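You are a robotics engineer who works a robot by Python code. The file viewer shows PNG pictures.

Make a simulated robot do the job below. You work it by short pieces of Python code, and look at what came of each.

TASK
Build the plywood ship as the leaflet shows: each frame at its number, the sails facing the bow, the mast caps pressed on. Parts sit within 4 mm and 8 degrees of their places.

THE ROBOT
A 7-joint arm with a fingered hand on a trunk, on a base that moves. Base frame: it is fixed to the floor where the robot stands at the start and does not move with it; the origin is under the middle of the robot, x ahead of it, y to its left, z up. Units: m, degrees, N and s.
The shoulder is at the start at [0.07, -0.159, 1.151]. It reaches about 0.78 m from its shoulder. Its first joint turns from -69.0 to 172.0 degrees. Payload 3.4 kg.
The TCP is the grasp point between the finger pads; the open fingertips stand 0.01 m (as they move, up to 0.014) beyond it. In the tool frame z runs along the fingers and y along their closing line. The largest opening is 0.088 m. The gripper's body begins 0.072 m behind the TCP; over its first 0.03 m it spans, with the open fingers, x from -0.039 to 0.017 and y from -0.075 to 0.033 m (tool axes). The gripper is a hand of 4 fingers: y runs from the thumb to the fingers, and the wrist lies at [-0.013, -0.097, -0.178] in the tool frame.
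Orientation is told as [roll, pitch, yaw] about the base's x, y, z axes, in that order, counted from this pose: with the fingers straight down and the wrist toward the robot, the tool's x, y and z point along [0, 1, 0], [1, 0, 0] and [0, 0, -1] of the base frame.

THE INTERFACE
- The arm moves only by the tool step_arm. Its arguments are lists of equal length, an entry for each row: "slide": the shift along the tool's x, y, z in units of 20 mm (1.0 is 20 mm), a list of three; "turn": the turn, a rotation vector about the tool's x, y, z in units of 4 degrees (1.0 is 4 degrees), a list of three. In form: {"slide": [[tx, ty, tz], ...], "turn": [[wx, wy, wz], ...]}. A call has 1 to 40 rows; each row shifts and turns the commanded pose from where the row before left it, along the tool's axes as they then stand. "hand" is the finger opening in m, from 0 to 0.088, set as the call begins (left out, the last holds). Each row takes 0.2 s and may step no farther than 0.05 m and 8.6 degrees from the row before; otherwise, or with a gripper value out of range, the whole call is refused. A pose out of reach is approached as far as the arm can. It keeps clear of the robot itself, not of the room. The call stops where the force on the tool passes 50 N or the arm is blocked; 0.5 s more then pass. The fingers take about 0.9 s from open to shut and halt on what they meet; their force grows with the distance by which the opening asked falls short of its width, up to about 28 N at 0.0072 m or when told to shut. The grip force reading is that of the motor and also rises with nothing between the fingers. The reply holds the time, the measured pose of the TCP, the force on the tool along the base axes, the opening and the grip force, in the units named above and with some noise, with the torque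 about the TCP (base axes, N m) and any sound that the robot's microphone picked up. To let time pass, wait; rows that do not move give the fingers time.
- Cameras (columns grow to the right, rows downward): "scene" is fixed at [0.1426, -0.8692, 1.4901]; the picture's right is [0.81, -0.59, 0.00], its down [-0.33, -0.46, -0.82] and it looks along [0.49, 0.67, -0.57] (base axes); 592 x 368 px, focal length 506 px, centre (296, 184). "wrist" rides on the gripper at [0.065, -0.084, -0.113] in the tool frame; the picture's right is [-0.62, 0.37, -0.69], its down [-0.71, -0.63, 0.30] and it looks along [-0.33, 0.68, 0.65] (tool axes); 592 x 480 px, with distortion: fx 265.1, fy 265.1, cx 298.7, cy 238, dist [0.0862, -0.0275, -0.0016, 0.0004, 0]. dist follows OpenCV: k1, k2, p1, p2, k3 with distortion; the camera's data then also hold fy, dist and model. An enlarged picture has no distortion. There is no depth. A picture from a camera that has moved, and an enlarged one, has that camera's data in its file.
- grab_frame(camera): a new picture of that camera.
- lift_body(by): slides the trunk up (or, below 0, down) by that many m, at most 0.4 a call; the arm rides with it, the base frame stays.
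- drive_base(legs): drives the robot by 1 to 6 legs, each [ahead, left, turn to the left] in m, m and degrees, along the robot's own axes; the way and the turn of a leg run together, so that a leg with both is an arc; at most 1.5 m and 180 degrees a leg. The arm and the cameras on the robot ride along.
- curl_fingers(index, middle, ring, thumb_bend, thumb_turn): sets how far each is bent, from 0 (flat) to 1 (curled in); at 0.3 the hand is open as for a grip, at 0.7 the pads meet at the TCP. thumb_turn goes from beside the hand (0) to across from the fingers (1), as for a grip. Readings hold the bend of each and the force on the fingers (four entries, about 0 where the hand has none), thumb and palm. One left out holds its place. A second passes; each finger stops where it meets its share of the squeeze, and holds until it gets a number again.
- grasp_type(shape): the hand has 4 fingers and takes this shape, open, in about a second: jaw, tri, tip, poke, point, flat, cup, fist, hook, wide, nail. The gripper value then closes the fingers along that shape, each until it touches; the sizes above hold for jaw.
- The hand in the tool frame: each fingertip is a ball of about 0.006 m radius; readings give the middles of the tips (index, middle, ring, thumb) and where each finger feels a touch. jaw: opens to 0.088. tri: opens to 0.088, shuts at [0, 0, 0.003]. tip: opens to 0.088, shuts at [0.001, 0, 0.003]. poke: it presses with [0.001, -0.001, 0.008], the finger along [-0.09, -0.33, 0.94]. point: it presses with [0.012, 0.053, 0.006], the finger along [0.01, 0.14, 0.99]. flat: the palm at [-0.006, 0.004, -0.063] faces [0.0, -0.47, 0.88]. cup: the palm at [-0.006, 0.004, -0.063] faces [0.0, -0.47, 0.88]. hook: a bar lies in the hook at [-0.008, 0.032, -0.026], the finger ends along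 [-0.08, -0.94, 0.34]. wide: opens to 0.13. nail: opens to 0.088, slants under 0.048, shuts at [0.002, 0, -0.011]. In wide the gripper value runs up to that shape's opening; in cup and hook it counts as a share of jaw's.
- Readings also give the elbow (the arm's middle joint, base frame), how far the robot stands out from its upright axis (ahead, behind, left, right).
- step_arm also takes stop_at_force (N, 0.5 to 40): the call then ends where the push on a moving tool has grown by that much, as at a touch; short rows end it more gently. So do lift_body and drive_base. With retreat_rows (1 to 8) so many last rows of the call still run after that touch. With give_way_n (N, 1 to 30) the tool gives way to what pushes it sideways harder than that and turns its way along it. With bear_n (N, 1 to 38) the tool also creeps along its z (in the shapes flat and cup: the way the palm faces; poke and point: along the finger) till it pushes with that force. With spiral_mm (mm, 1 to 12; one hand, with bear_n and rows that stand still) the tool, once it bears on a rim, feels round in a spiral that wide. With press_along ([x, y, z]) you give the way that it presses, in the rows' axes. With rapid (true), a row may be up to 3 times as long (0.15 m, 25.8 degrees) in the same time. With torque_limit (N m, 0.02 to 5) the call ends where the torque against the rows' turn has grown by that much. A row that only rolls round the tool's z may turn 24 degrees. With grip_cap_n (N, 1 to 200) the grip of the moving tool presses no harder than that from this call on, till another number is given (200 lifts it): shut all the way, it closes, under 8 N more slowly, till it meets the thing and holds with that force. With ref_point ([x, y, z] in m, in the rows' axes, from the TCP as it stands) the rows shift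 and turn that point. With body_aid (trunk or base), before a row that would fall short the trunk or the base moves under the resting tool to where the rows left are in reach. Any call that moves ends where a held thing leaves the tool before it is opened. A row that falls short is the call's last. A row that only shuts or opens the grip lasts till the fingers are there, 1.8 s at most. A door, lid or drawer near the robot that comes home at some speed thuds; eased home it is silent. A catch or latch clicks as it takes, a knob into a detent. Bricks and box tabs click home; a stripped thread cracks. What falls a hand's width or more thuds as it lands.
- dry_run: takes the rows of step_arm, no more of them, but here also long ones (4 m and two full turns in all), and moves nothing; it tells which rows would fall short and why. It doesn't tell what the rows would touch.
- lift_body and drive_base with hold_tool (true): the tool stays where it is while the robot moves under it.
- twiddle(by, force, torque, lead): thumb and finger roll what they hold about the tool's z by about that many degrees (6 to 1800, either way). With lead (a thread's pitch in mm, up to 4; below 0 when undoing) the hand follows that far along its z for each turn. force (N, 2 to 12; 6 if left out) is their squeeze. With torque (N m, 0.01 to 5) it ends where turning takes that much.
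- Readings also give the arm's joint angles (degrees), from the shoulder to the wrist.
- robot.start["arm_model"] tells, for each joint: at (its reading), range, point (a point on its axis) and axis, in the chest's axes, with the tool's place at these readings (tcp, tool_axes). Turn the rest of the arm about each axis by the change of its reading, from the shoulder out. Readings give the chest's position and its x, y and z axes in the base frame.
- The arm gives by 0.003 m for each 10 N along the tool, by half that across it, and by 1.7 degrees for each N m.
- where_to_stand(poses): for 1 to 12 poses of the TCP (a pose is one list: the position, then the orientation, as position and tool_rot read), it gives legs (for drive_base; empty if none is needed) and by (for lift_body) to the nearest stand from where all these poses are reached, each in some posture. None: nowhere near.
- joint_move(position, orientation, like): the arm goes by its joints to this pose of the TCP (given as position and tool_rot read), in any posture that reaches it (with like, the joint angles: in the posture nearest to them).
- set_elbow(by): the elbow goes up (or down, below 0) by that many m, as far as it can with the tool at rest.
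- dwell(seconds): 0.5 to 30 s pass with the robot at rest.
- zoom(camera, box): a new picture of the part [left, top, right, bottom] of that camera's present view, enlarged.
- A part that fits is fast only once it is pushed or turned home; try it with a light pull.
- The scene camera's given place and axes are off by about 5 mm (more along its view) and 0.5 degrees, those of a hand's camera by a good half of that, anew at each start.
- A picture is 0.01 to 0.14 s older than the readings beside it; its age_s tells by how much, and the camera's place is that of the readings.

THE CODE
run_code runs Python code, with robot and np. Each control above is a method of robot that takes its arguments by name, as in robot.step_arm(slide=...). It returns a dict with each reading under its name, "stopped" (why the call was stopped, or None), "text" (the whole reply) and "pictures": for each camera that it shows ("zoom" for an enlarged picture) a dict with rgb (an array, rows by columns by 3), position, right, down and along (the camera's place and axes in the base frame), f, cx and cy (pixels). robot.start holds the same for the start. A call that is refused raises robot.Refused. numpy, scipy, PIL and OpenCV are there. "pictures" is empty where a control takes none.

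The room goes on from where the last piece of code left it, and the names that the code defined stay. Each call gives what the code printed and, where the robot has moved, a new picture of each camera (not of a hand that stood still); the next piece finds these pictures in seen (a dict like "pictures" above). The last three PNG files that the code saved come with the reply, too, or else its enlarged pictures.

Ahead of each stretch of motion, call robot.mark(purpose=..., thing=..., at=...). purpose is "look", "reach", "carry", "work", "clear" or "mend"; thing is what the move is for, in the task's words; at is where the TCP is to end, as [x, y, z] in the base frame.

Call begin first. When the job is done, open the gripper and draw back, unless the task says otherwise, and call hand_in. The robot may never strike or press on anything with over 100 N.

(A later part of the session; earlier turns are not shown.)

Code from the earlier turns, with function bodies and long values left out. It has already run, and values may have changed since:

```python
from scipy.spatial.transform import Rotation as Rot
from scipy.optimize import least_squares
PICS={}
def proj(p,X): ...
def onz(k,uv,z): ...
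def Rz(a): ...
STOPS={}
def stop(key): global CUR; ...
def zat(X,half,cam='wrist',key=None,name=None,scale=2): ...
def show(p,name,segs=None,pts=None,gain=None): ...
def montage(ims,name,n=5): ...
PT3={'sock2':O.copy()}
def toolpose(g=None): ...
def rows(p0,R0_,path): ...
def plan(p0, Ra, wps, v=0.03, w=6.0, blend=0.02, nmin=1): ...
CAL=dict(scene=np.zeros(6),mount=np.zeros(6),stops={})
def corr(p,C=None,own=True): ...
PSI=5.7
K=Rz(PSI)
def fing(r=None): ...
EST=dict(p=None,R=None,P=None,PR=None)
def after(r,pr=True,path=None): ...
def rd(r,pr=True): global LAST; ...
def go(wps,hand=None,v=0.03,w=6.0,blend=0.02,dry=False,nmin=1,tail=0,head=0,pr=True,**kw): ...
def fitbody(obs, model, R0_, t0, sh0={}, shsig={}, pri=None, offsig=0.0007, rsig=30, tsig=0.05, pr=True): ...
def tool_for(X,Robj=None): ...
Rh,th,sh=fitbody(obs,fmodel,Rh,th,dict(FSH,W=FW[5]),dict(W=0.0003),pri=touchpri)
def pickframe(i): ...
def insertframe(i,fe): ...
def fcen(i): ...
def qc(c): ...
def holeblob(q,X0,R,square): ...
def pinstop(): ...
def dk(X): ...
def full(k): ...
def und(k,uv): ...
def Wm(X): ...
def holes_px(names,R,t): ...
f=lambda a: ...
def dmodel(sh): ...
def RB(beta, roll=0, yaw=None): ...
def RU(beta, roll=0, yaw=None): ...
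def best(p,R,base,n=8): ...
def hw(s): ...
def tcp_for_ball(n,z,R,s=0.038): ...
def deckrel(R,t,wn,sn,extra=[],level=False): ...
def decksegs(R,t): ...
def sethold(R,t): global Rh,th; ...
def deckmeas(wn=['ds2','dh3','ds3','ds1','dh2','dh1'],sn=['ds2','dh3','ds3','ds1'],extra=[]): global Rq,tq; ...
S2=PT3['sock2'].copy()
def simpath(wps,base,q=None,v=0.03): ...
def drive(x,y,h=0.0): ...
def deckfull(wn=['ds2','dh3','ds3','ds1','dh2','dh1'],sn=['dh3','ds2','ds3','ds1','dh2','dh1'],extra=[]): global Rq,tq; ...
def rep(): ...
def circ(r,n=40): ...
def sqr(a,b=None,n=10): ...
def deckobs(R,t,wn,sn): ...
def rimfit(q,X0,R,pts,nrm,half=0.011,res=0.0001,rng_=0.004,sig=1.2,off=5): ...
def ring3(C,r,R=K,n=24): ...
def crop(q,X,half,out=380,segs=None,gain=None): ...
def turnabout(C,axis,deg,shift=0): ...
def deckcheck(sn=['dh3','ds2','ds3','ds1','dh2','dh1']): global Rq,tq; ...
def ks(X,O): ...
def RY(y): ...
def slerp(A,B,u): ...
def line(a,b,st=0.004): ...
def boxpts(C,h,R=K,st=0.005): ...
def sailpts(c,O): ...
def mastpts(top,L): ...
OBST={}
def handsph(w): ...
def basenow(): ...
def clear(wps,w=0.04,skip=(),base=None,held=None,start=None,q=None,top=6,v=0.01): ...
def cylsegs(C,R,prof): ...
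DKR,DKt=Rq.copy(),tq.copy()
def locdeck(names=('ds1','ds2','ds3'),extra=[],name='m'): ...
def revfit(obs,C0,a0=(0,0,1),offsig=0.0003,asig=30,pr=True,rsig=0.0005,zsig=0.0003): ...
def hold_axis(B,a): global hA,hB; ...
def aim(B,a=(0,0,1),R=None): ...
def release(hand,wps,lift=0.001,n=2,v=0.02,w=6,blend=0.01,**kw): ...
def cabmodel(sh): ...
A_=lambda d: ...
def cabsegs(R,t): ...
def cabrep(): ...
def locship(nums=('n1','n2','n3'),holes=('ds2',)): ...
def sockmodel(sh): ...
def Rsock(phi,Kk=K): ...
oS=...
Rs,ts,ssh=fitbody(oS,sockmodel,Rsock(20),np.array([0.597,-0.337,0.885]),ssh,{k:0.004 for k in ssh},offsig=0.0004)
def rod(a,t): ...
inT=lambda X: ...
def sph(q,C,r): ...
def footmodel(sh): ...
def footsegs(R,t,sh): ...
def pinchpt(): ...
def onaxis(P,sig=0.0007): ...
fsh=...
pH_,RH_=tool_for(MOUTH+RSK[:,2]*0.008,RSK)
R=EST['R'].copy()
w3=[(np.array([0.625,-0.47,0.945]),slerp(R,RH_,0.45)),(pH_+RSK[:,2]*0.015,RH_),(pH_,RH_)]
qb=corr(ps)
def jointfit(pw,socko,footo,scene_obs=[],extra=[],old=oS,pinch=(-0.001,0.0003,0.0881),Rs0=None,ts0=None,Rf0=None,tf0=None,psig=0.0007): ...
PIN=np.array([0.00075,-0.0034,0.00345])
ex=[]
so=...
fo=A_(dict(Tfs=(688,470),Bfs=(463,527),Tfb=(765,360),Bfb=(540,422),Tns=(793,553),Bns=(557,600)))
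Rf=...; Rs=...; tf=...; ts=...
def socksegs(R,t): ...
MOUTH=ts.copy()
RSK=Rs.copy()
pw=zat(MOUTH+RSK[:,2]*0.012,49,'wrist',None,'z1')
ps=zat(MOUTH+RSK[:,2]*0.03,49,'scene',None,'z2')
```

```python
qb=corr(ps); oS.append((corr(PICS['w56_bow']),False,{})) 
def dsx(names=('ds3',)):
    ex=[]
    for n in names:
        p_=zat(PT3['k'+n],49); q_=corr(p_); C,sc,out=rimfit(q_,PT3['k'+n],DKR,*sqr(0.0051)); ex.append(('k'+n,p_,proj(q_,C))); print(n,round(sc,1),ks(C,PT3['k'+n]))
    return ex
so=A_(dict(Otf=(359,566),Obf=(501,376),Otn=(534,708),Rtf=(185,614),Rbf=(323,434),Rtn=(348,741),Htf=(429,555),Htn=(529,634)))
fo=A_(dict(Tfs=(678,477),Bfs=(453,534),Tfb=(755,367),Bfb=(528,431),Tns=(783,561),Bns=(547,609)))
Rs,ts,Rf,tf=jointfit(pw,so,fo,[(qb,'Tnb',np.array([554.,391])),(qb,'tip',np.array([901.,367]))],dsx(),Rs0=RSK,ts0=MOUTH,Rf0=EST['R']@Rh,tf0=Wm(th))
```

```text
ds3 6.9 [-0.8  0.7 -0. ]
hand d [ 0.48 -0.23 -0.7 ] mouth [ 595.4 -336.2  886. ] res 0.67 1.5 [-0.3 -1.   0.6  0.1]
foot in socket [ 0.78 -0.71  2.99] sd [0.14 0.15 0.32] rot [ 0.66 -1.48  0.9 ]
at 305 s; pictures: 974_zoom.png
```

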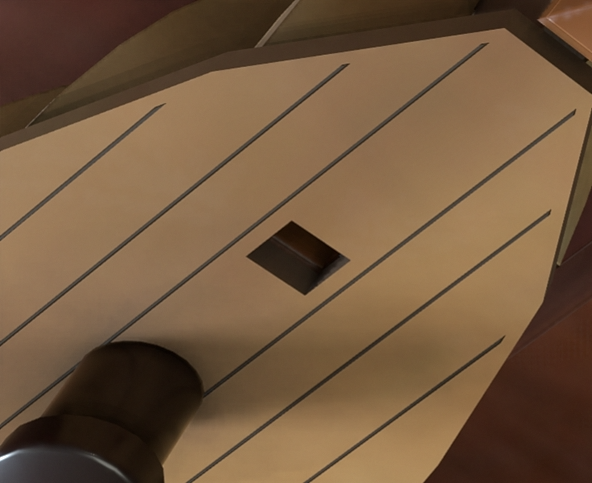

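```python
sethold(Rf,tf); p0=EST['p'].copy()
pa=p0+RSK@[-0.00075,0.00065,-0.0003]; pb=pa+RSK@[0.0002,0,-0.010]
go([(pa,None),(pb,None)],v=0.0012,blend=0.0003,stop_at_force=2.2); fing(); pinstop()
pw=zat(MOUTH+RSK[:,2]*0.012,49,'wrist',None,'z1'); ps=zat(MOUTH+RSK[:,2]*0.03,49,'scene',None,'z2')
```

```text
in hand th [ 4.  -1.  91.5] rv [179.28  -3.52  -1.72]
t 307.5 stop:  | F [0.6, 0.0, 0.0] M [-0.02, 0.0, -0.02] w 0.0 gf 6.5 ff [6.9, 0.0, 0.1, 0.0, 6.9, 0.2] q [148, 71, 12, 102, -54, -65, 92]
   extra {'touch': [[0.0021, 0.0004, 0.0033], None, None, [0.0025, -0.0059, 0.0025]]}
    w116 est [ 0.5983 -0.4092  0.9285] [ -1.97  59.13 -87.11] inn [ 0.5 -0.5  1.5]
   tips [[0.0022, 0.0047, 0.0033], [-0.0066, -0.0015, -0.0489], [-0.021, -0.003, -0.0544], [0.001, -0.0102, 0.0024]] ff [6.9, 0.0, 0.1, 0.0, 6.9, 0.2] {'touch': [[0.0021, 0.0004, 0.0033], None, None, [0.0025, -0.0059, 0.0025]]}
at 308 s; pictures: scene, wrist, z1.png, z2.png
```

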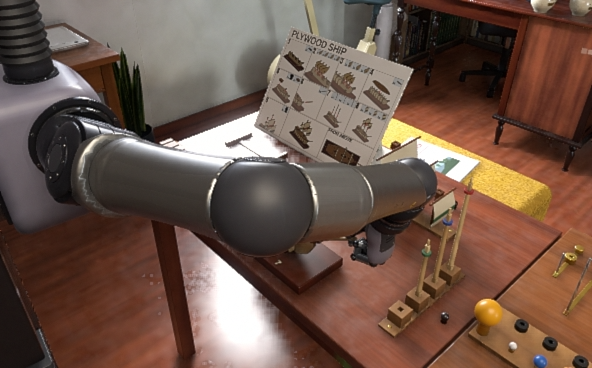

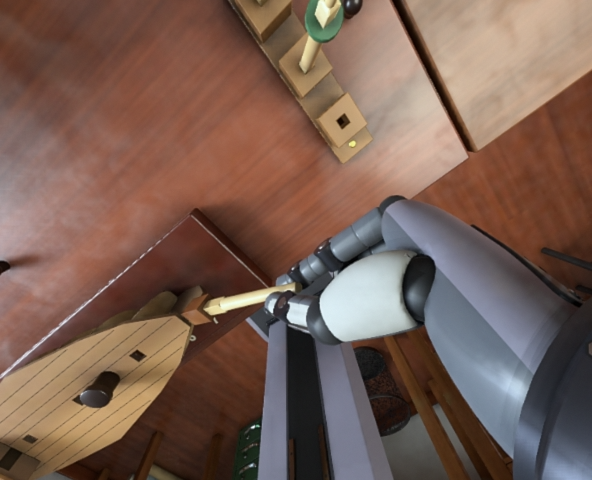

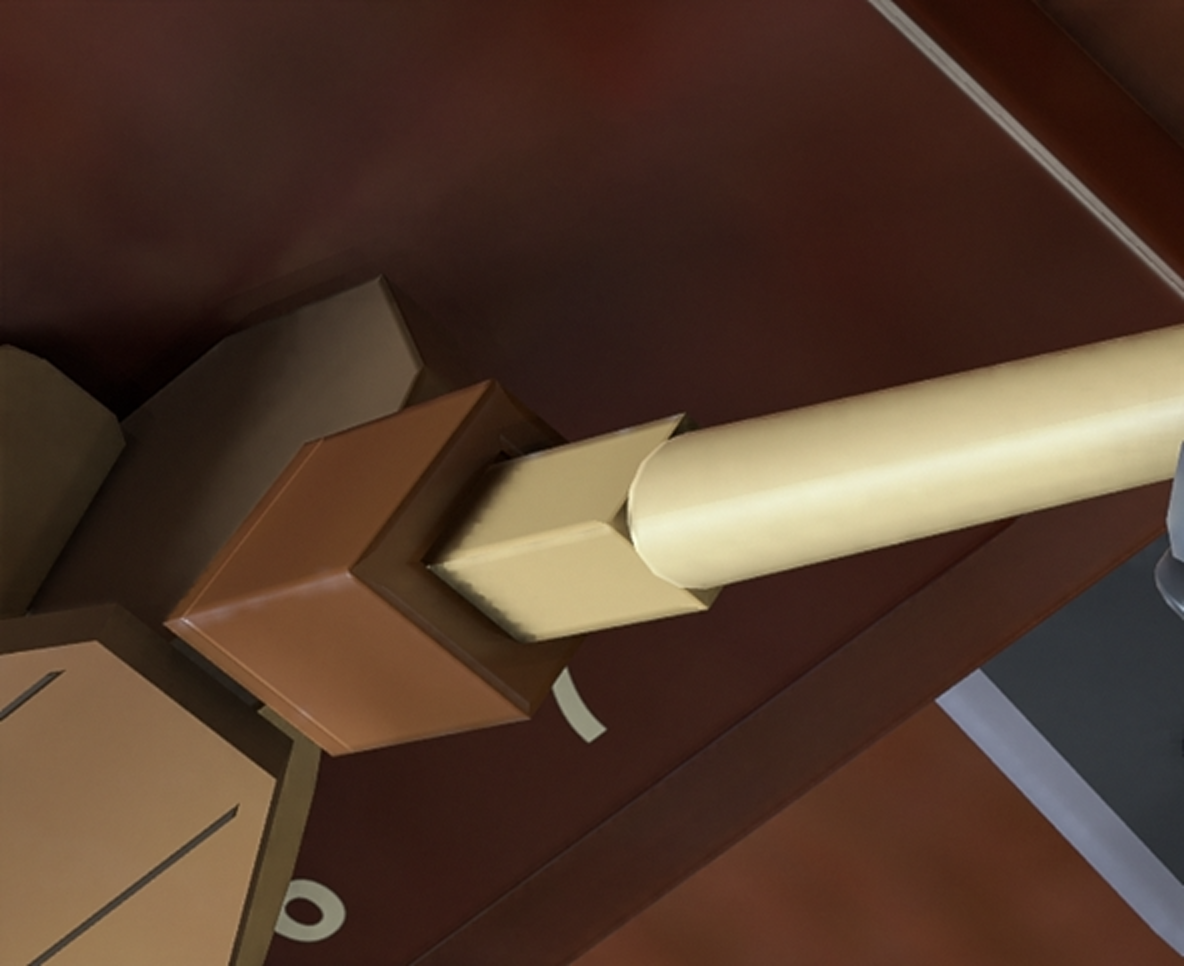

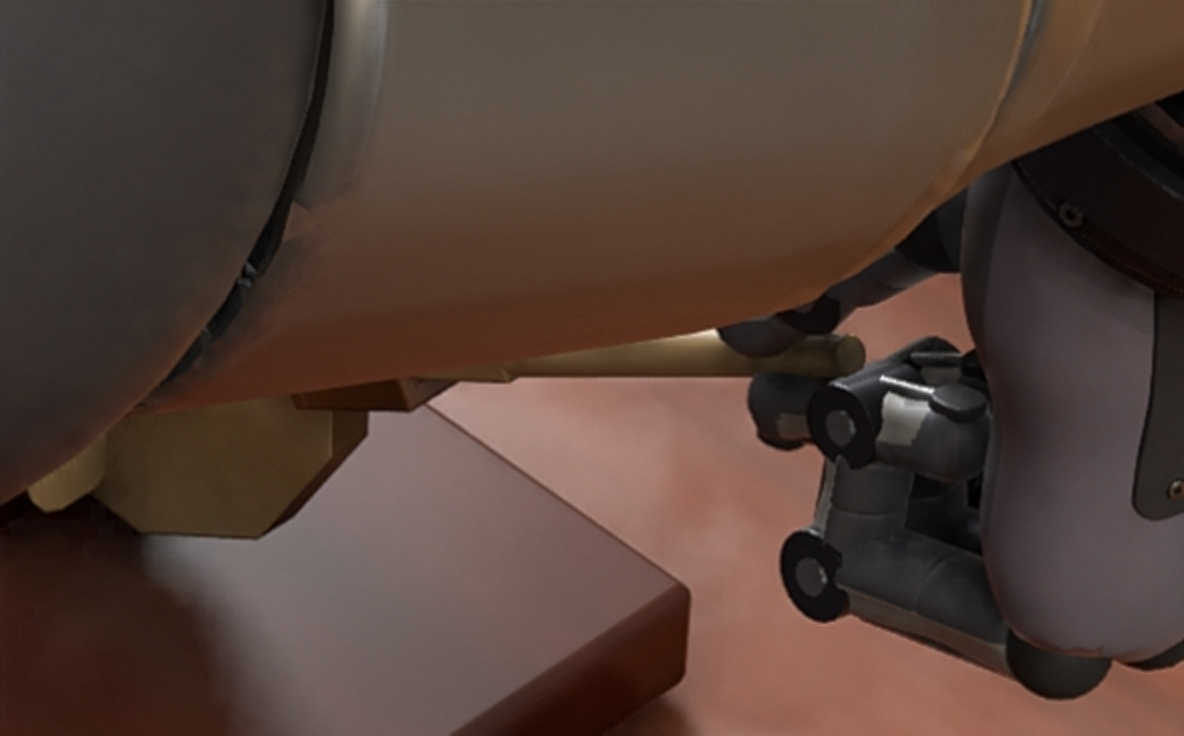

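```python
qb=corr(ps)
so=A_(dict(Otf=(351,573),Obf=(495,380),Otn=(529,718),Rtf=(165,624),Rbf=(305,443),Rtn=(331,754)))
fo=A_(dict(Tfs=(607,521),Tfb=(684,413),Tns=(708,609)))
Rs,ts,Rf,tf=jointfit(pw,so,fo,[(qb,'Tnb',np.array([513.,382])),(qb,'tip',np.array([850.,354]))],[],Rs0=RSK,ts0=MOUTH,Rf0=EST['R']@Rh,tf0=Wm(th))
l=RSK.T@(Wm(PIN)-Rf@[-0.001,0.0003,0]-MOUTH); print('pinch in socket',l)
p0=EST['p'].copy(); pa=p0+RSK@[-l[0],-l[1],-0.005]; pb=p0+RSK@[-l[0],-l[1],(0.0881-0.029)-l[2]]
robot.mark(purpose='work',thing='bowsprit',at=pb.round(4).tolist())
go([(pa,None),(pb,None)],v=0.003,blend=0.001,stop_at_force=4); fing(); pinstop()
print('depth',0.0881-(RSK.T@(Wm(PIN)-MOUTH))[2], 'F along',np.array(LAST['contact_force'])@RSK[:,2])
pw=zat(MOUTH+RSK[:,2]*0.012,49,'wrist',None,'z1'); ps=zat(MOUTH+RSK[:,2]*0.03,49,'scene',None,'z2')
```

```text
hand d [-0.01 -0.28  1.15] mouth [ 595.7 -336.   885.7] res 0.59 1.1 [-0.7  0.1 -0.6 -0.4]
foot in socket [ 0.42  0.02 -5.55] sd [0.27 0.24 0.36] rot [-0.4  -1.84  0.4 ]
pinch in socket [-0.0025  0.001   0.0819]
t 310.1 stop: stopped in row 10: the force on the tool changed by as much as was asked; the commanded po | F [0.1, -1.8, 0.4] M [0.02, 0.03, -0.02] w 0.0 gf 5.8 ff [7.3, 0.0, 0.0, 0.0, 7.5, 0.0] q [143, 70, 14, 104, -53, -61, 93]
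   extra {'touch': [[0.0021, 0.0013, 0.0049], None, None, [0.0016, -0.0061, 0.0028]]}
    w117 est [ 0.5993 -0.3943  0.9186] [ -1.94  59.19 -87.04] inn [ 0.1 -0.7 -1.1]
   tips [[0.0011, 0.0037, 0.004], [-0.0066, -0.0015, -0.0489], [-0.021, -0.003, -0.0544], [0.002, -0.0098, 0.0019]] ff [7.3, 0.0, 0.0, 0.0, 7.5, 0.0] {'touch': [[0.0021, 0.0013, 0.0049], None, None, [0.0016, -0.0061, 0.0028]]}
depth 0.02486446272678408 F along 1.7366876750587878
at 310 s; pictures: scene, wrist, z1.png, z2.png
```

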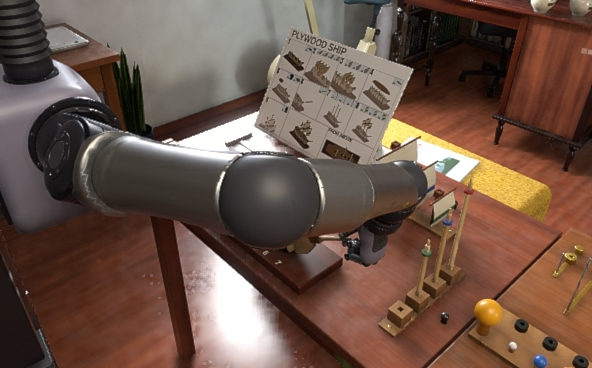

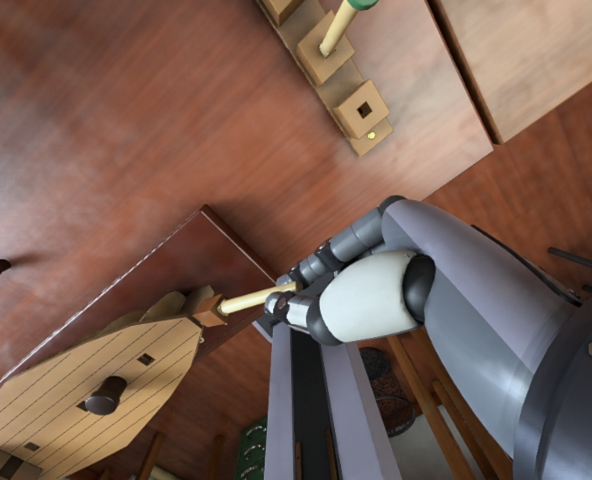

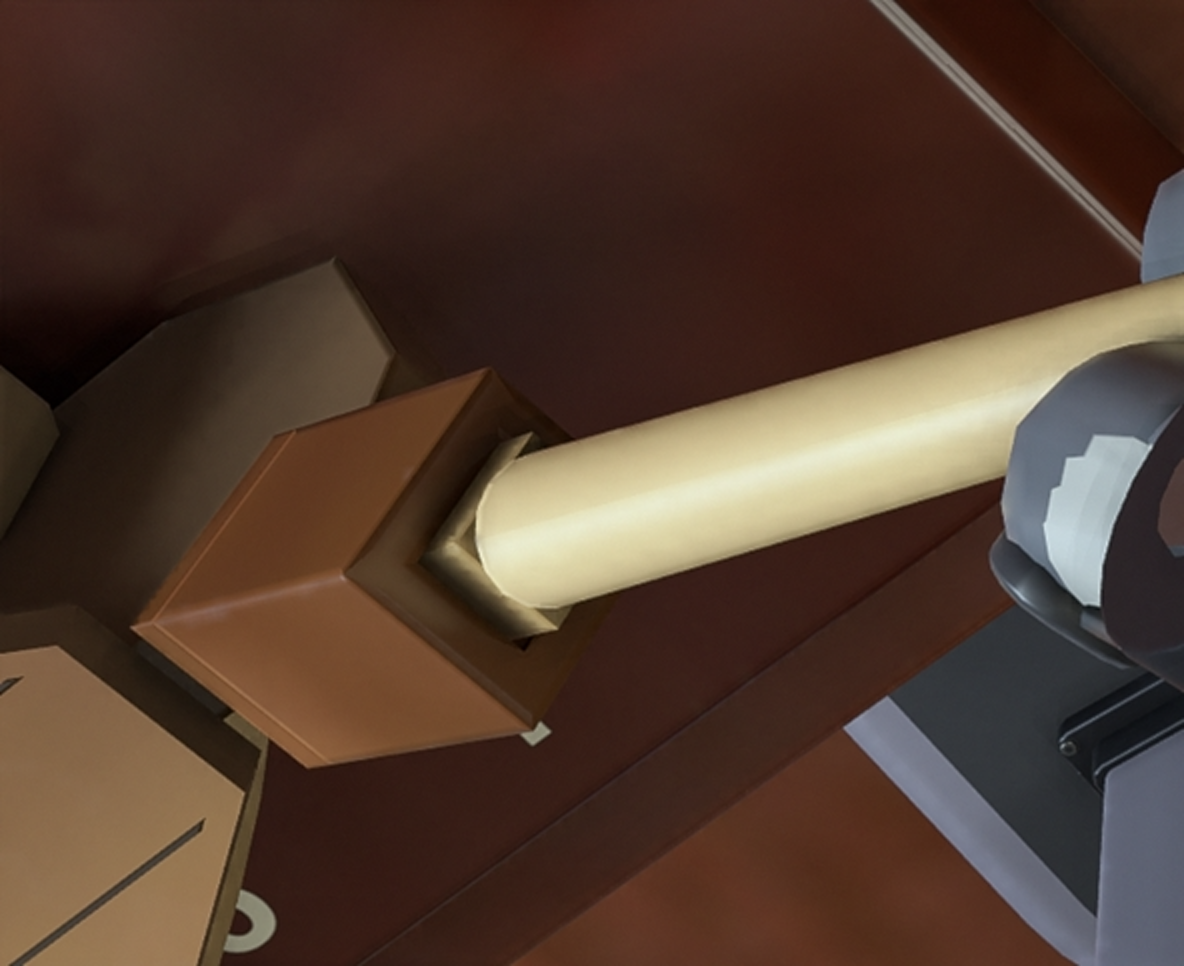

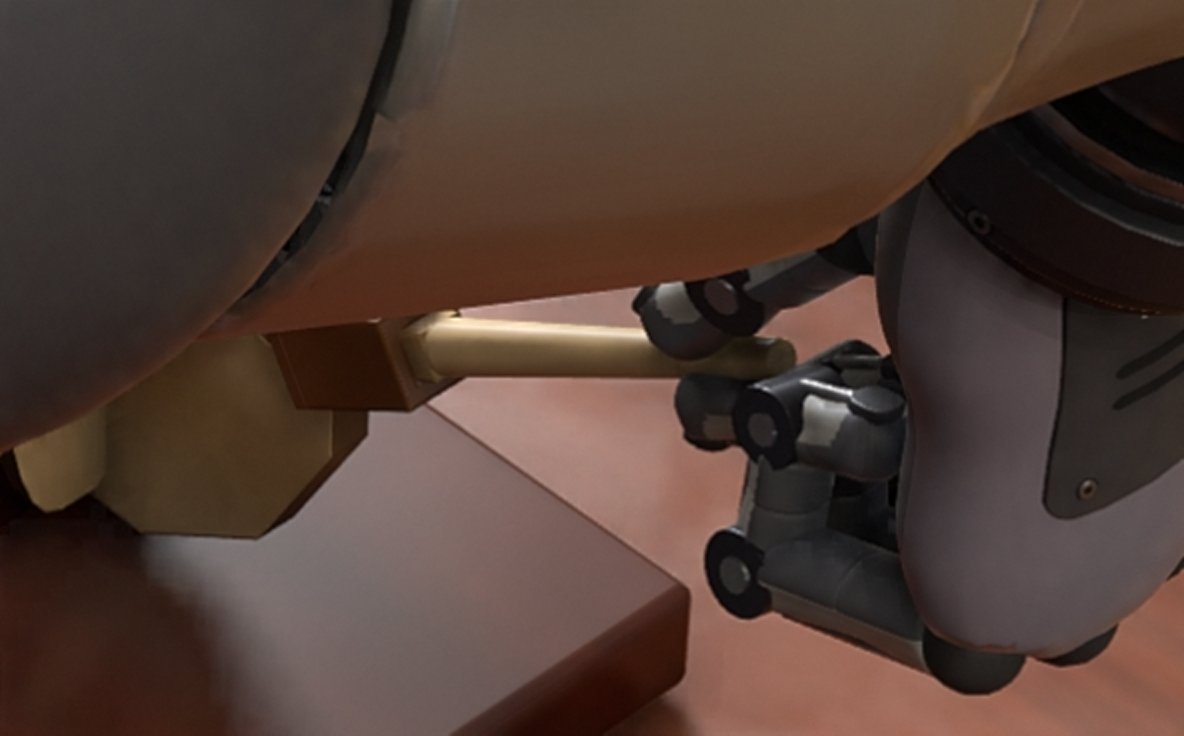

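```python
OBST['bowsprit']=np.vstack([line(MOUTH+RSK@[a_,b_,0],MOUTH+RSK@[a_,b_,0.079]) for a_,b_ in((.003,0),(-.003,0),(0,.003),(0,-.003))])
def handsph(w):
    h=w/2; S=[('thumb',[0,-(h+0.007),0.002],.007),('thumbk',[0,-(h*0.7+0.018),-0.018],.009),('thumbb',[0,-0.035,-0.055],.018)]
    S+=[('ind',[0.001,h+0.006,0.003],.007),('indD',[0.002,0.62*h+0.016,-0.008],.008),('indP',[0.003,0.25*h+0.028,-0.031],.009),('indM',[0.005,0.025,-0.065],.011)]
    for n,x in(('mid',-0.008),('ring',-0.022)): S+=[(n+'D',[x,0.003,-0.027],.007),(n+'P',[x,0.025,-0.023],.008),(n+'M',[x,0.025,-0.065],.011)]
    S+=[('body',[-0.01,-0.005,-0.085],.03),('body2',[-0.012,-0.035,-0.1],.035),('flange',[-0.013,-0.055,-0.125],.045),('wrist',[-0.013,-0.097,-0.178],.055),('cam',[0.068,-0.09,-0.122],.025),('brk',[0.04,-0.075,-0.13],.02)]
    return S
MT={c:PT3[c+'top']+[0.0003,-0.0003,0.0015] for c in'gbr'}
RM=RY(PSI-90); gM=np.array([0.001,-0.002,0.003])
def mastgrip(c): return MT[c]-[0,0,0.0195]-RM@gM
p0=EST['p'].copy(); R=EST['R'].copy(); pre=mastgrip('g')+[0,0,0.042]
wr=[(p0+RSK[:,2]*0.032,R)]; wps=[(np.array([0.64,-0.465,0.975]),slerp(R,RM,0.6)),(pre+[0,0,0.012],RM),(pre,RM)]
clear(wr+wps,0.026)
robot.mark(purpose='clear',thing='bowsprit',at=wr[0][0].round(4).tolist())
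release(0.026,wr,lift=0,n=2,v=0.012)
robot.mark(purpose='reach',thing='green mast',at=mastgrip('g').round(4).tolist())
go(wps,v=0.03,w=7); fing(); pinstop()
pw=zat(MT['g']-[0,0,0.015],49,'wrist','w_g1','z1'); ps=zat(MT['g']-[0,0,0.01],49,'scene','s_g1','z2')
p=zat(MOUTH+RSK[:,2]*0.03,49,'scene'); show(corr(p),'z3',[(MOUTH,MOUTH+RSK[:,2]*0.0787)])
```

```text
ik err 0.0 margin 27 q [132.  47.  29.  95. -97. -80. 122.] | bowsprit 7 (thumb 0.04), gmast 24 (thumb 0.96), bmast 40 (ind 0.96), hull 57 (thumb 0.00), rmast 84 (thumbb 0.96), holder 97 (indP 0.00)
t 313.2 stop:  | F [0.0, 0.2, -0.3] M [-0.02, 0.04, 0.02] w 0.027 gf 0.0 ff [0.1, 0.0, 0.1, 0.0, 0.0, 0.0] q [148, 71, 13, 100, -53, -66, 90]
    w118 est [ 0.602  -0.4208  0.9354] [ -1.93  59.17 -87.03] inn [ 0.2  0.9 -0.6]
t 315.8 stop:  | F [-0.9, 0.0, -0.8] M [0.0, -0.01, 0.04] w 0.027 gf 0.0 ff [0.0, 0.0, 0.0, 0.0, 0.0, 0.0] q [139, 32, 11, 95, -83, -65, 122]
    w119 est [ 0.6935 -0.4966  0.9673] [ -0.04  -0.13 -84.5 ] inn [ 1.1 -0.4 -0.1]
   tips [[0.0002, 0.0193, 0.0042], [-0.0071, -0.0029, -0.0399], [-0.0215, -0.0058, -0.0456], [0.0001, -0.0203, 0.0025]] ff [0.0, 0.0, 0.0, 0.0, 0.0, 0.0] {}
at 316 s; pictures: scene, wrist, z1.png, z2.png, z3.png
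```

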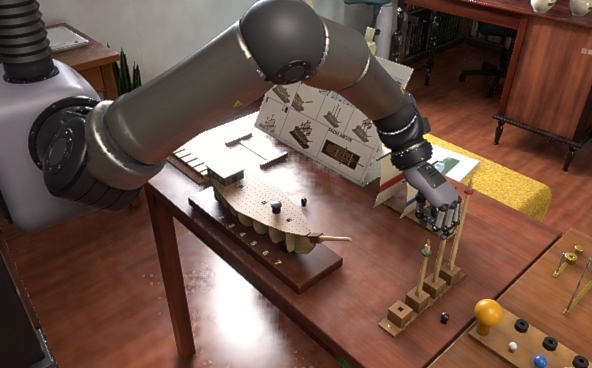

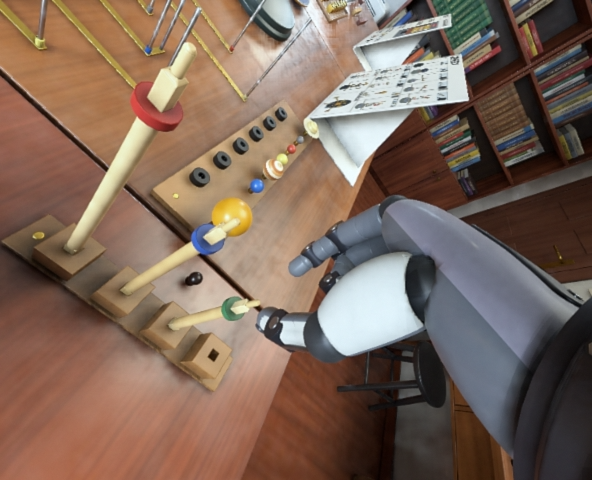

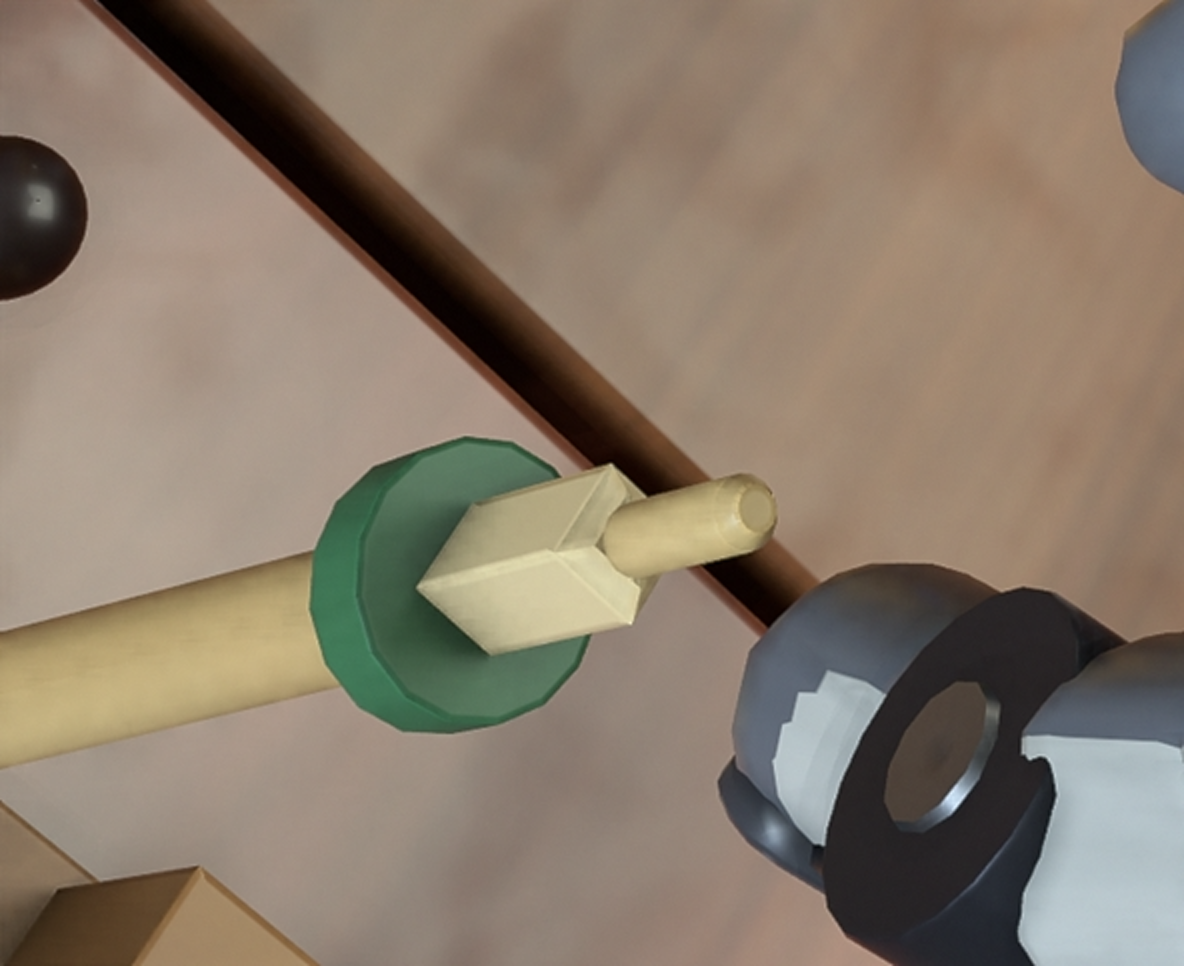

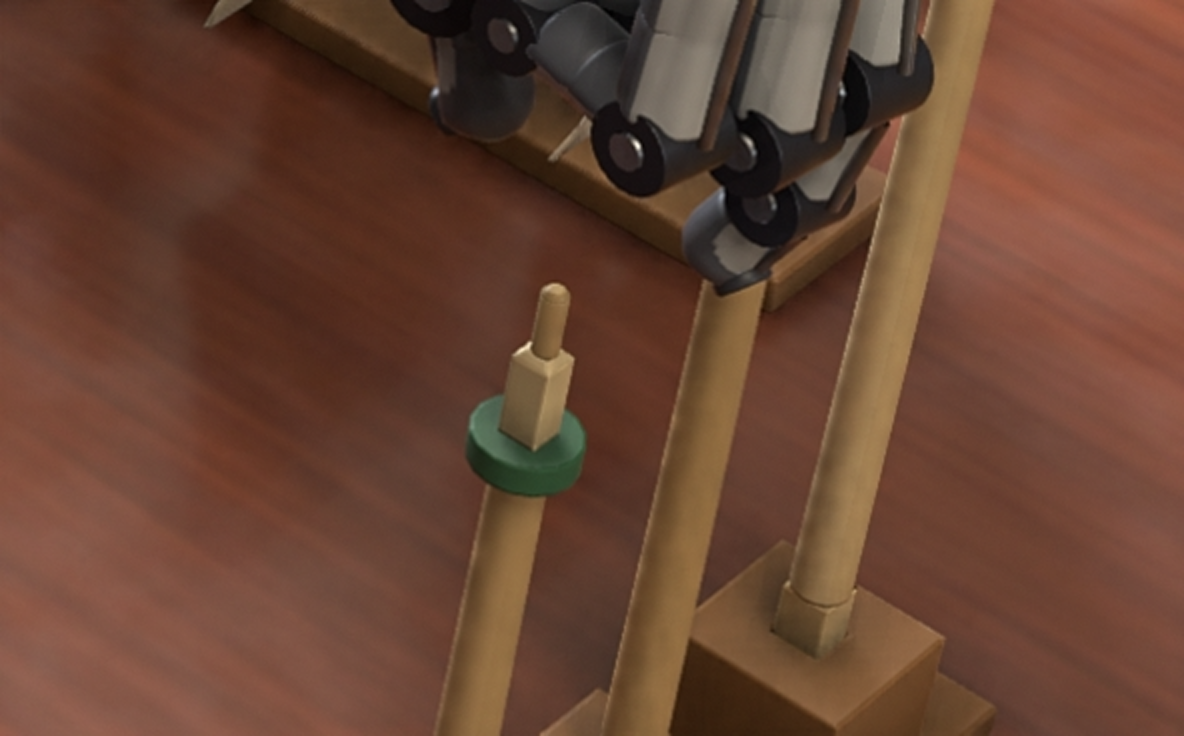

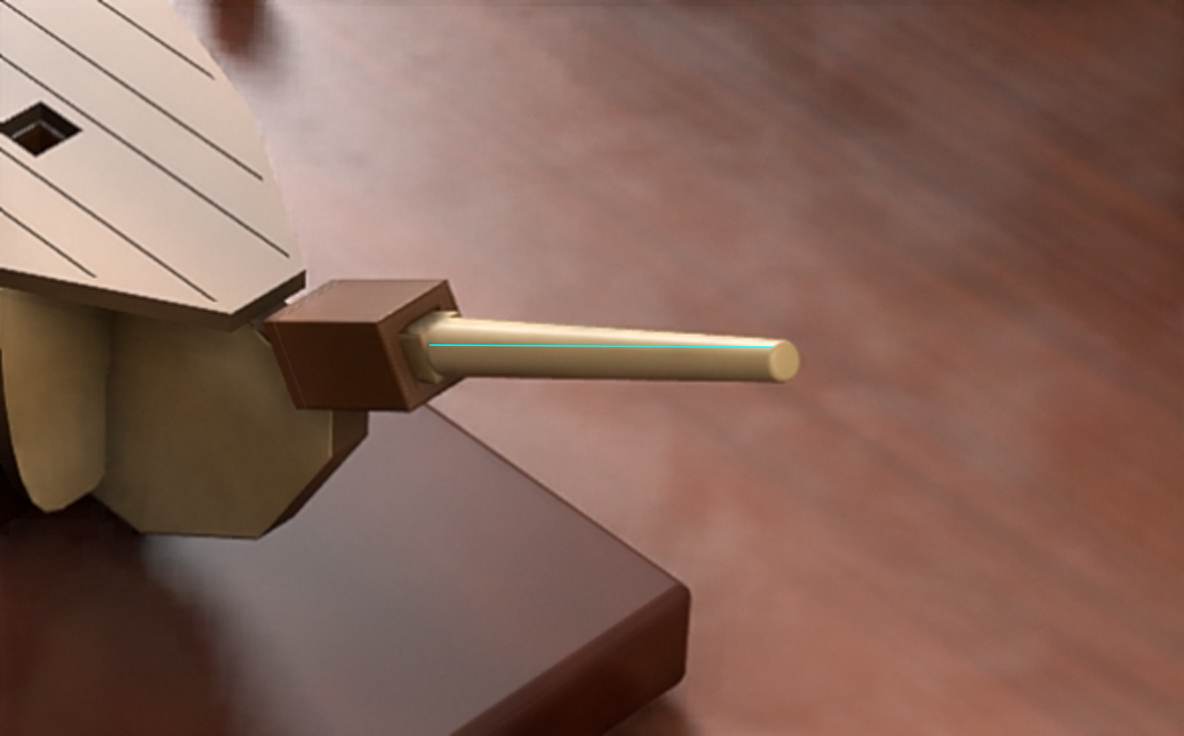

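```python
def headmodel(sh):
    M=footmodel(sh); M['tip']=np.array([0,0,sh['H']]); return M
hsh=dict(a=0.003,L=0.0135,H=0.0275)
qa,qb=corr(pw),corr(ps)
oH=[(qa,False,A_(dict(Bfs=(417,587),Bfb=(471,503),Bns=(490,655),Tfs=(553,551),Tfb=(611,464),Tns=(633,624),tip=(756,511)))),
    (qb,True,A_(dict(Bnb=(535,450),Bns=(500,429),Bfb=(562,430),Tnb=(549,377),Tns=(511,356),Tfb=(574,358),tip=(555,288))))]
Rm_,tm_,hsh=fitbody(oH,headmodel,K,MT['g']-[0,0,0.0275],hsh,dict(a=0.001,L=0.002,H=0.002),offsig=0.0007,pri=lambda R,t,sh:[R[0,2]/0.01,R[1,2]/0.01])
print(tm_,MT['g'])
HEAD={'g':tm_.copy()}
pg=tm_+[0,0,0.008]-RM@gM
go([(pg+[0,0,0.02],RM),(pg,RM)],hand=0.02,v=0.01,blend=0.005); fing(); pinstop()
pw=zat(tm_+[0,0,0.01],49,'wrist',None,'z1'); ps=zat(tm_,49,'scene',None,'z2')
```

```text
fit t [ 693.13 -493.69  915.27] sd [0.23 0.32 0.6 ] drot [-0.01 -0.41  0.27] sd [0.31 0.29 0.82] off [ 0.5 -0.6  0.1] {'a': np.float64(3.0), 'L': np.float64(13.65), 'H': np.float64(25.83)} rms 0.55 max 1.2
[ 0.6931 -0.4937  0.9153] [ 0.6937 -0.4943  0.9419]
t 317.6 stop:  | F [-0.7, -0.1, 0.6] M [0.04, 0.0, 0.0] w 0.0189 gf 0.1 ff [0.0, 0.0, 0.0, 0.0, 0.0, 0.0] q [133, 32, 11, 95, -86, -61, 127]
    w120 est [ 0.692  -0.4955  0.9259] [ -0.02  -0.08 -84.21] inn [-1.   0.6 -0.9]
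   tips [[-0.0001, 0.0159, 0.0021], [-0.0071, -0.0027, -0.0389], [-0.0215, -0.0058, -0.0456], [0.0002, -0.0158, 0.0031]] ff [0.0, 0.0, 0.0, 0.0, 0.0, 0.0] {}
at 318 s; pictures: scene, wrist, z1.png, z2.png
```

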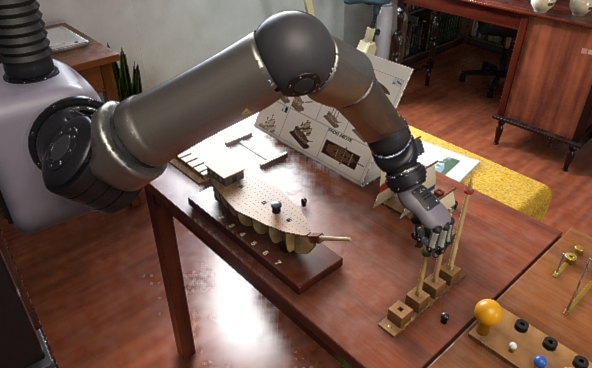

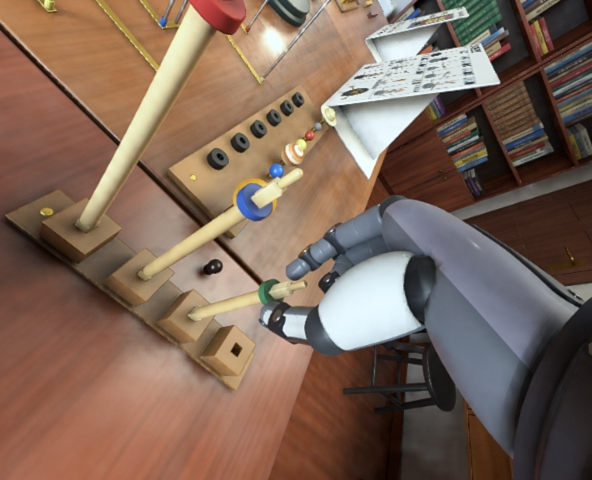

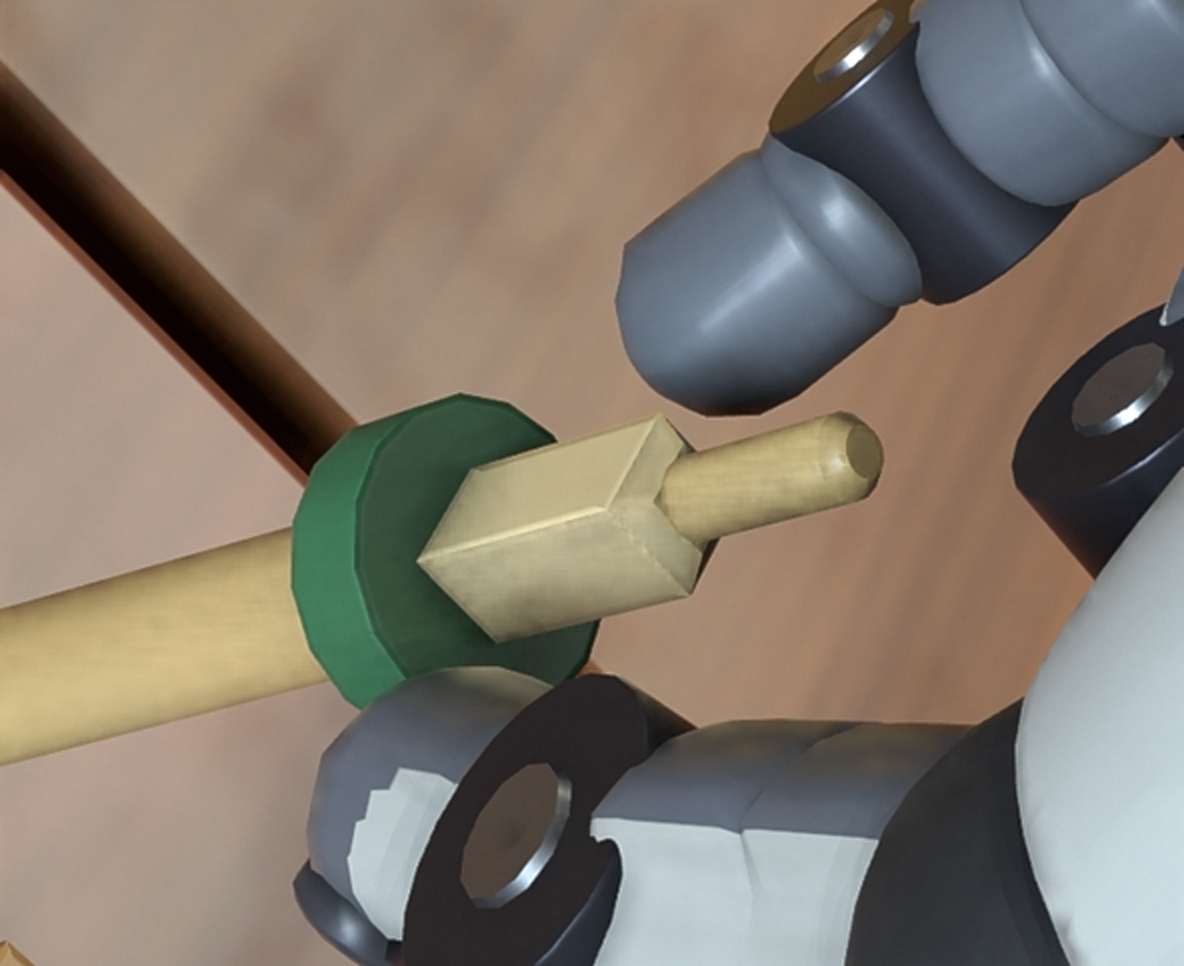

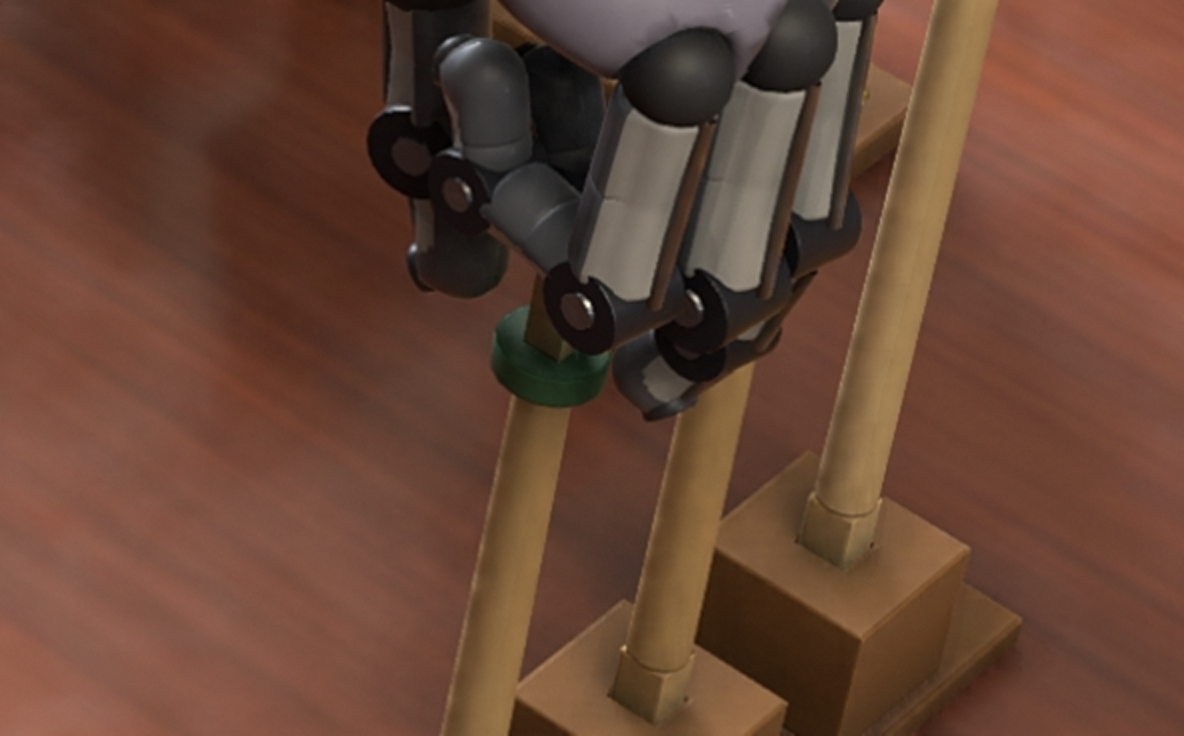

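```python
qa=corr(pw)
def headcheck(qa,tm,fb,ns,tip):
    B=(onz(qa,fb,tm[2])+onz(qa,ns,tm[2]))/2; T=onz(qa,tip,tm[2]+hsh['H']); X=B+(T-B)*0.3; l=EST['R'].T@(X-EST['p']); print('head in tool',(l*1000).round(2),'tilt',ks(T,B)); return l
l=headcheck(qa,tm_,(471,467),(497,642),(863,451))
d=EST['R']@[l[0]-gM[0],l[1]-gM[1],0]
go([(EST['p']+d,None)],hand=0.0,grip_cap_n=6,tail=3); fing(); pinstop()
pw=zat(tm_+[0,0,0.005],49,'wrist',None,'z1')
```

```text
head in tool [ 1.71 -0.01  2.89] tilt [-0.2 -0.2 25.8]
t 319.1 stop:  | F [-0.3, 0.9, 0.3] M [0.0, 0.01, 0.0] w 0.0 gf 6.0 ff [6.0, 0.1, 0.1, 0.0, 6.2, 0.0] q [133, 32, 10, 95, -86, -61, 127]
   extra {'mean force': [-0.16, 0.23, 0.3], 'touch': [[0.001, 0.0031, 0.0037], None, None, [0.0, -0.0035, 0.0033]]}
    w121 est [ 0.6924 -0.4969  0.9258] [ -0.01  -0.09 -84.21] inn [-1.7  1.6 -0.5]
   tips [[0.0018, 0.0072, 0.0038], [-0.0064, -0.0026, -0.0434], [-0.0211, -0.0056, -0.05], [-0.0006, -0.0065, 0.0025]] ff [6.0, 0.1, 0.1, 0.0, 6.2, 0.0] {'touch': [[0.001, 0.0031, 0.0037], None, None, [0.0, -0.0035, 0.0033]]}
at 319 s; pictures: scene, wrist, z1.png
```

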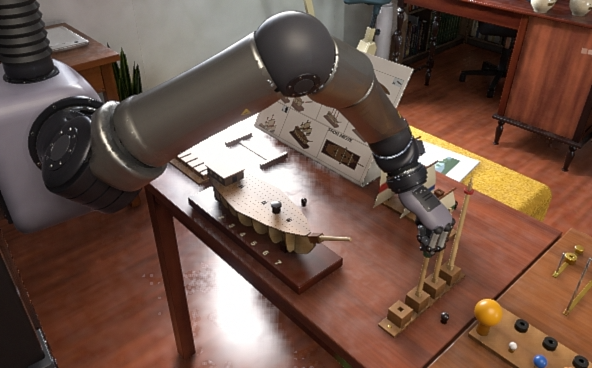

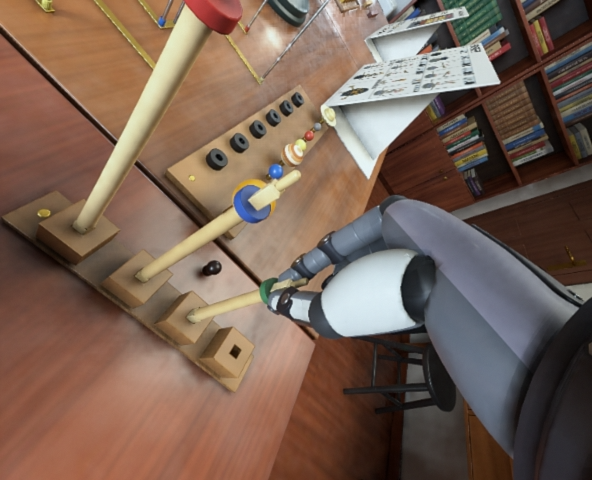

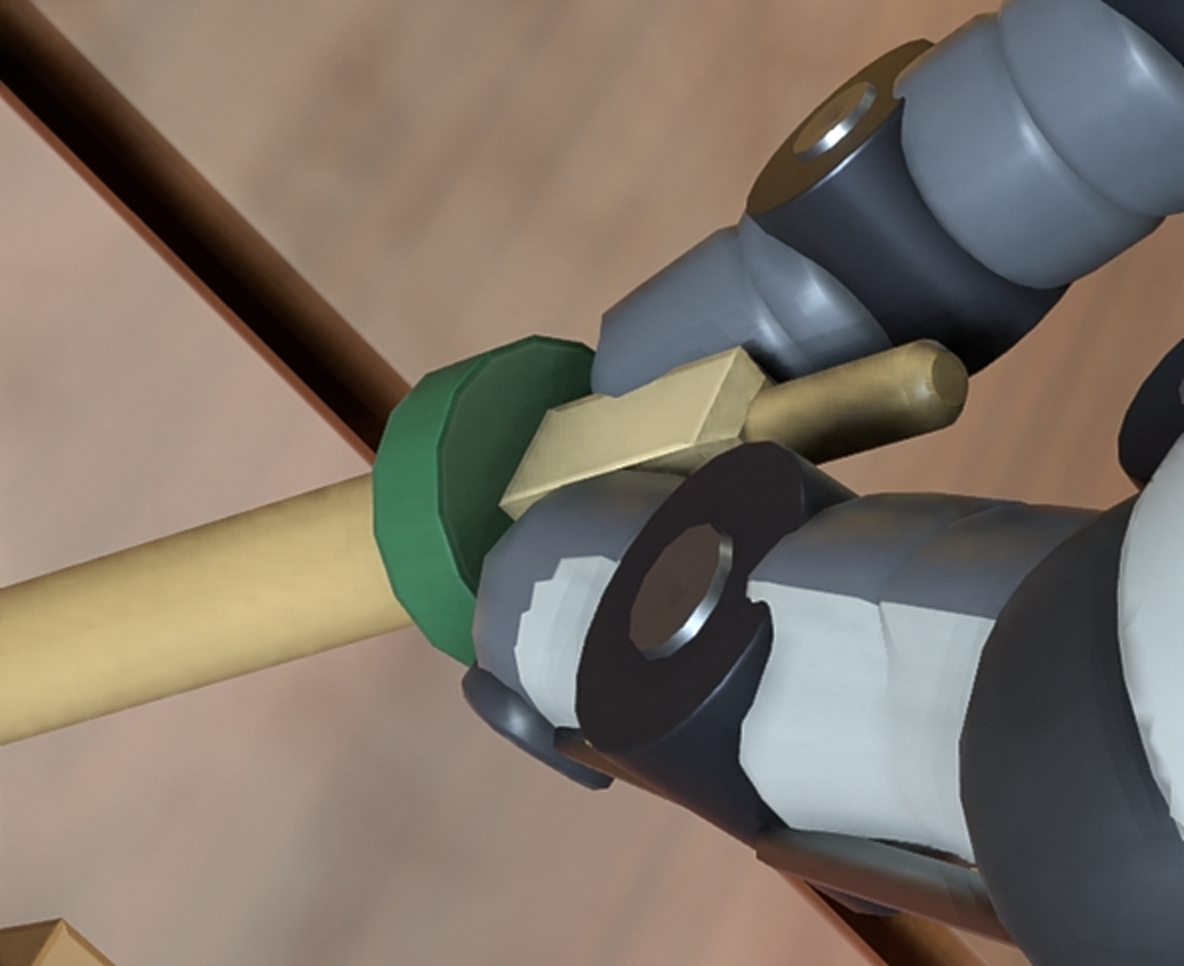

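```python
SK={'g':PT3['sock1'].copy(),'r':PT3['sock2'].copy(),'b':PT3['sock3'].copy()}; KS=Rz(5.58)
def carrymast(c,via):
    p0=EST['p'].copy(); R=EST['R'].copy(); T=np.array(LAST['fingertips']); pin=(T[0]+T[3])/2; Lf=p0[2]-0.787
    d=(HEAD[c]-Wm(pin))*[1,1,0]; print('relief',d)
    ph=SK[c]*[1,1,0]+[0,0,DKt[2]+0.014+Lf]-RM@(pin*[1,1,0])
    wps=[(p0+d+[0,0,0.005],R),(p0+d+[0,0,0.05],R)]+[(np.array([x,y,z+Lf]),RM) for x,y,z in via]+[(ph+[0,0,0.012],RM),(ph,RM)]
    OBST.pop(c+'mast',None); clear(wps,0.006,held=line([0,0,0],[0,0,Lf]),skip=['table'])
    robot.mark(purpose='carry',thing={'g':'green','b':'blue','r':'red'}[c]+' mast',at=(ph-[0,0,0.047]).round(4).tolist())
    path=plan(p0,R,wps[:2],0.01,6,0.002)[:-2]; path+=plan(*path[-1],wps[1:],0.028,6,0.02)[1:]; sl,tu=rows(p0,R,path)
    after(robot.step_arm(slide=sl,turn=tu),True,path); fing(); pinstop(); return Lf
Lf=carrymast('g',[(0.675,-0.40,0.885),(0.62,-0.17,0.912)])
Xf=Wm(np.array([0.001,0,Lf]))
pw=zat(Xf,49,'wrist',None,'z1'); ps=zat(Xf+[0,0,0.015],49,'scene',None,'z2')
```

```text
relief [ 0.0001  0.0036 -0.    ]
ik err 0.0 margin 11 q [145. -12.  50.  97. -43. -85. 154.] | holder 2 (held 0.00), hull 14 (held 0.98), cabin 21 (held 0.98), bmast 34 (ind 0.06), capstan 39 (held 0.71), bowsprit 60 (held 0.46)
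t 324.9 stop:  | F [0.0, -0.2, 0.5] M [-0.01, 0.02, -0.01] w 0.0 gf 6.1 ff [6.3, 0.1, 0.1, 0.1, 6.5, 0.0] q [143, -11, 51, 97, -45, -87, 156]
   extra {'touch': [[0.0022, 0.0035, 0.0039], None, None, [0.0028, -0.0024, 0.0028]]}
    w122 est [ 0.5717 -0.0951  1.0262] [ -0.    -0.15 -84.2 ] inn [ 0.4  0.9 -1.2]
   tips [[0.0018, 0.0072, 0.0038], [-0.0069, -0.0021, -0.049], [-0.0221, -0.0039, -0.0545], [0.0019, -0.0072, 0.0031]] ff [6.3, 0.1, 0.1, 0.1, 6.5, 0.0] {'touch': [[0.0022, 0.0035, 0.0039], None, None, [0.0028, -0.0024, 0.0028]]}
at 325 s; pictures: scene, wrist, z1.png, z2.png
```

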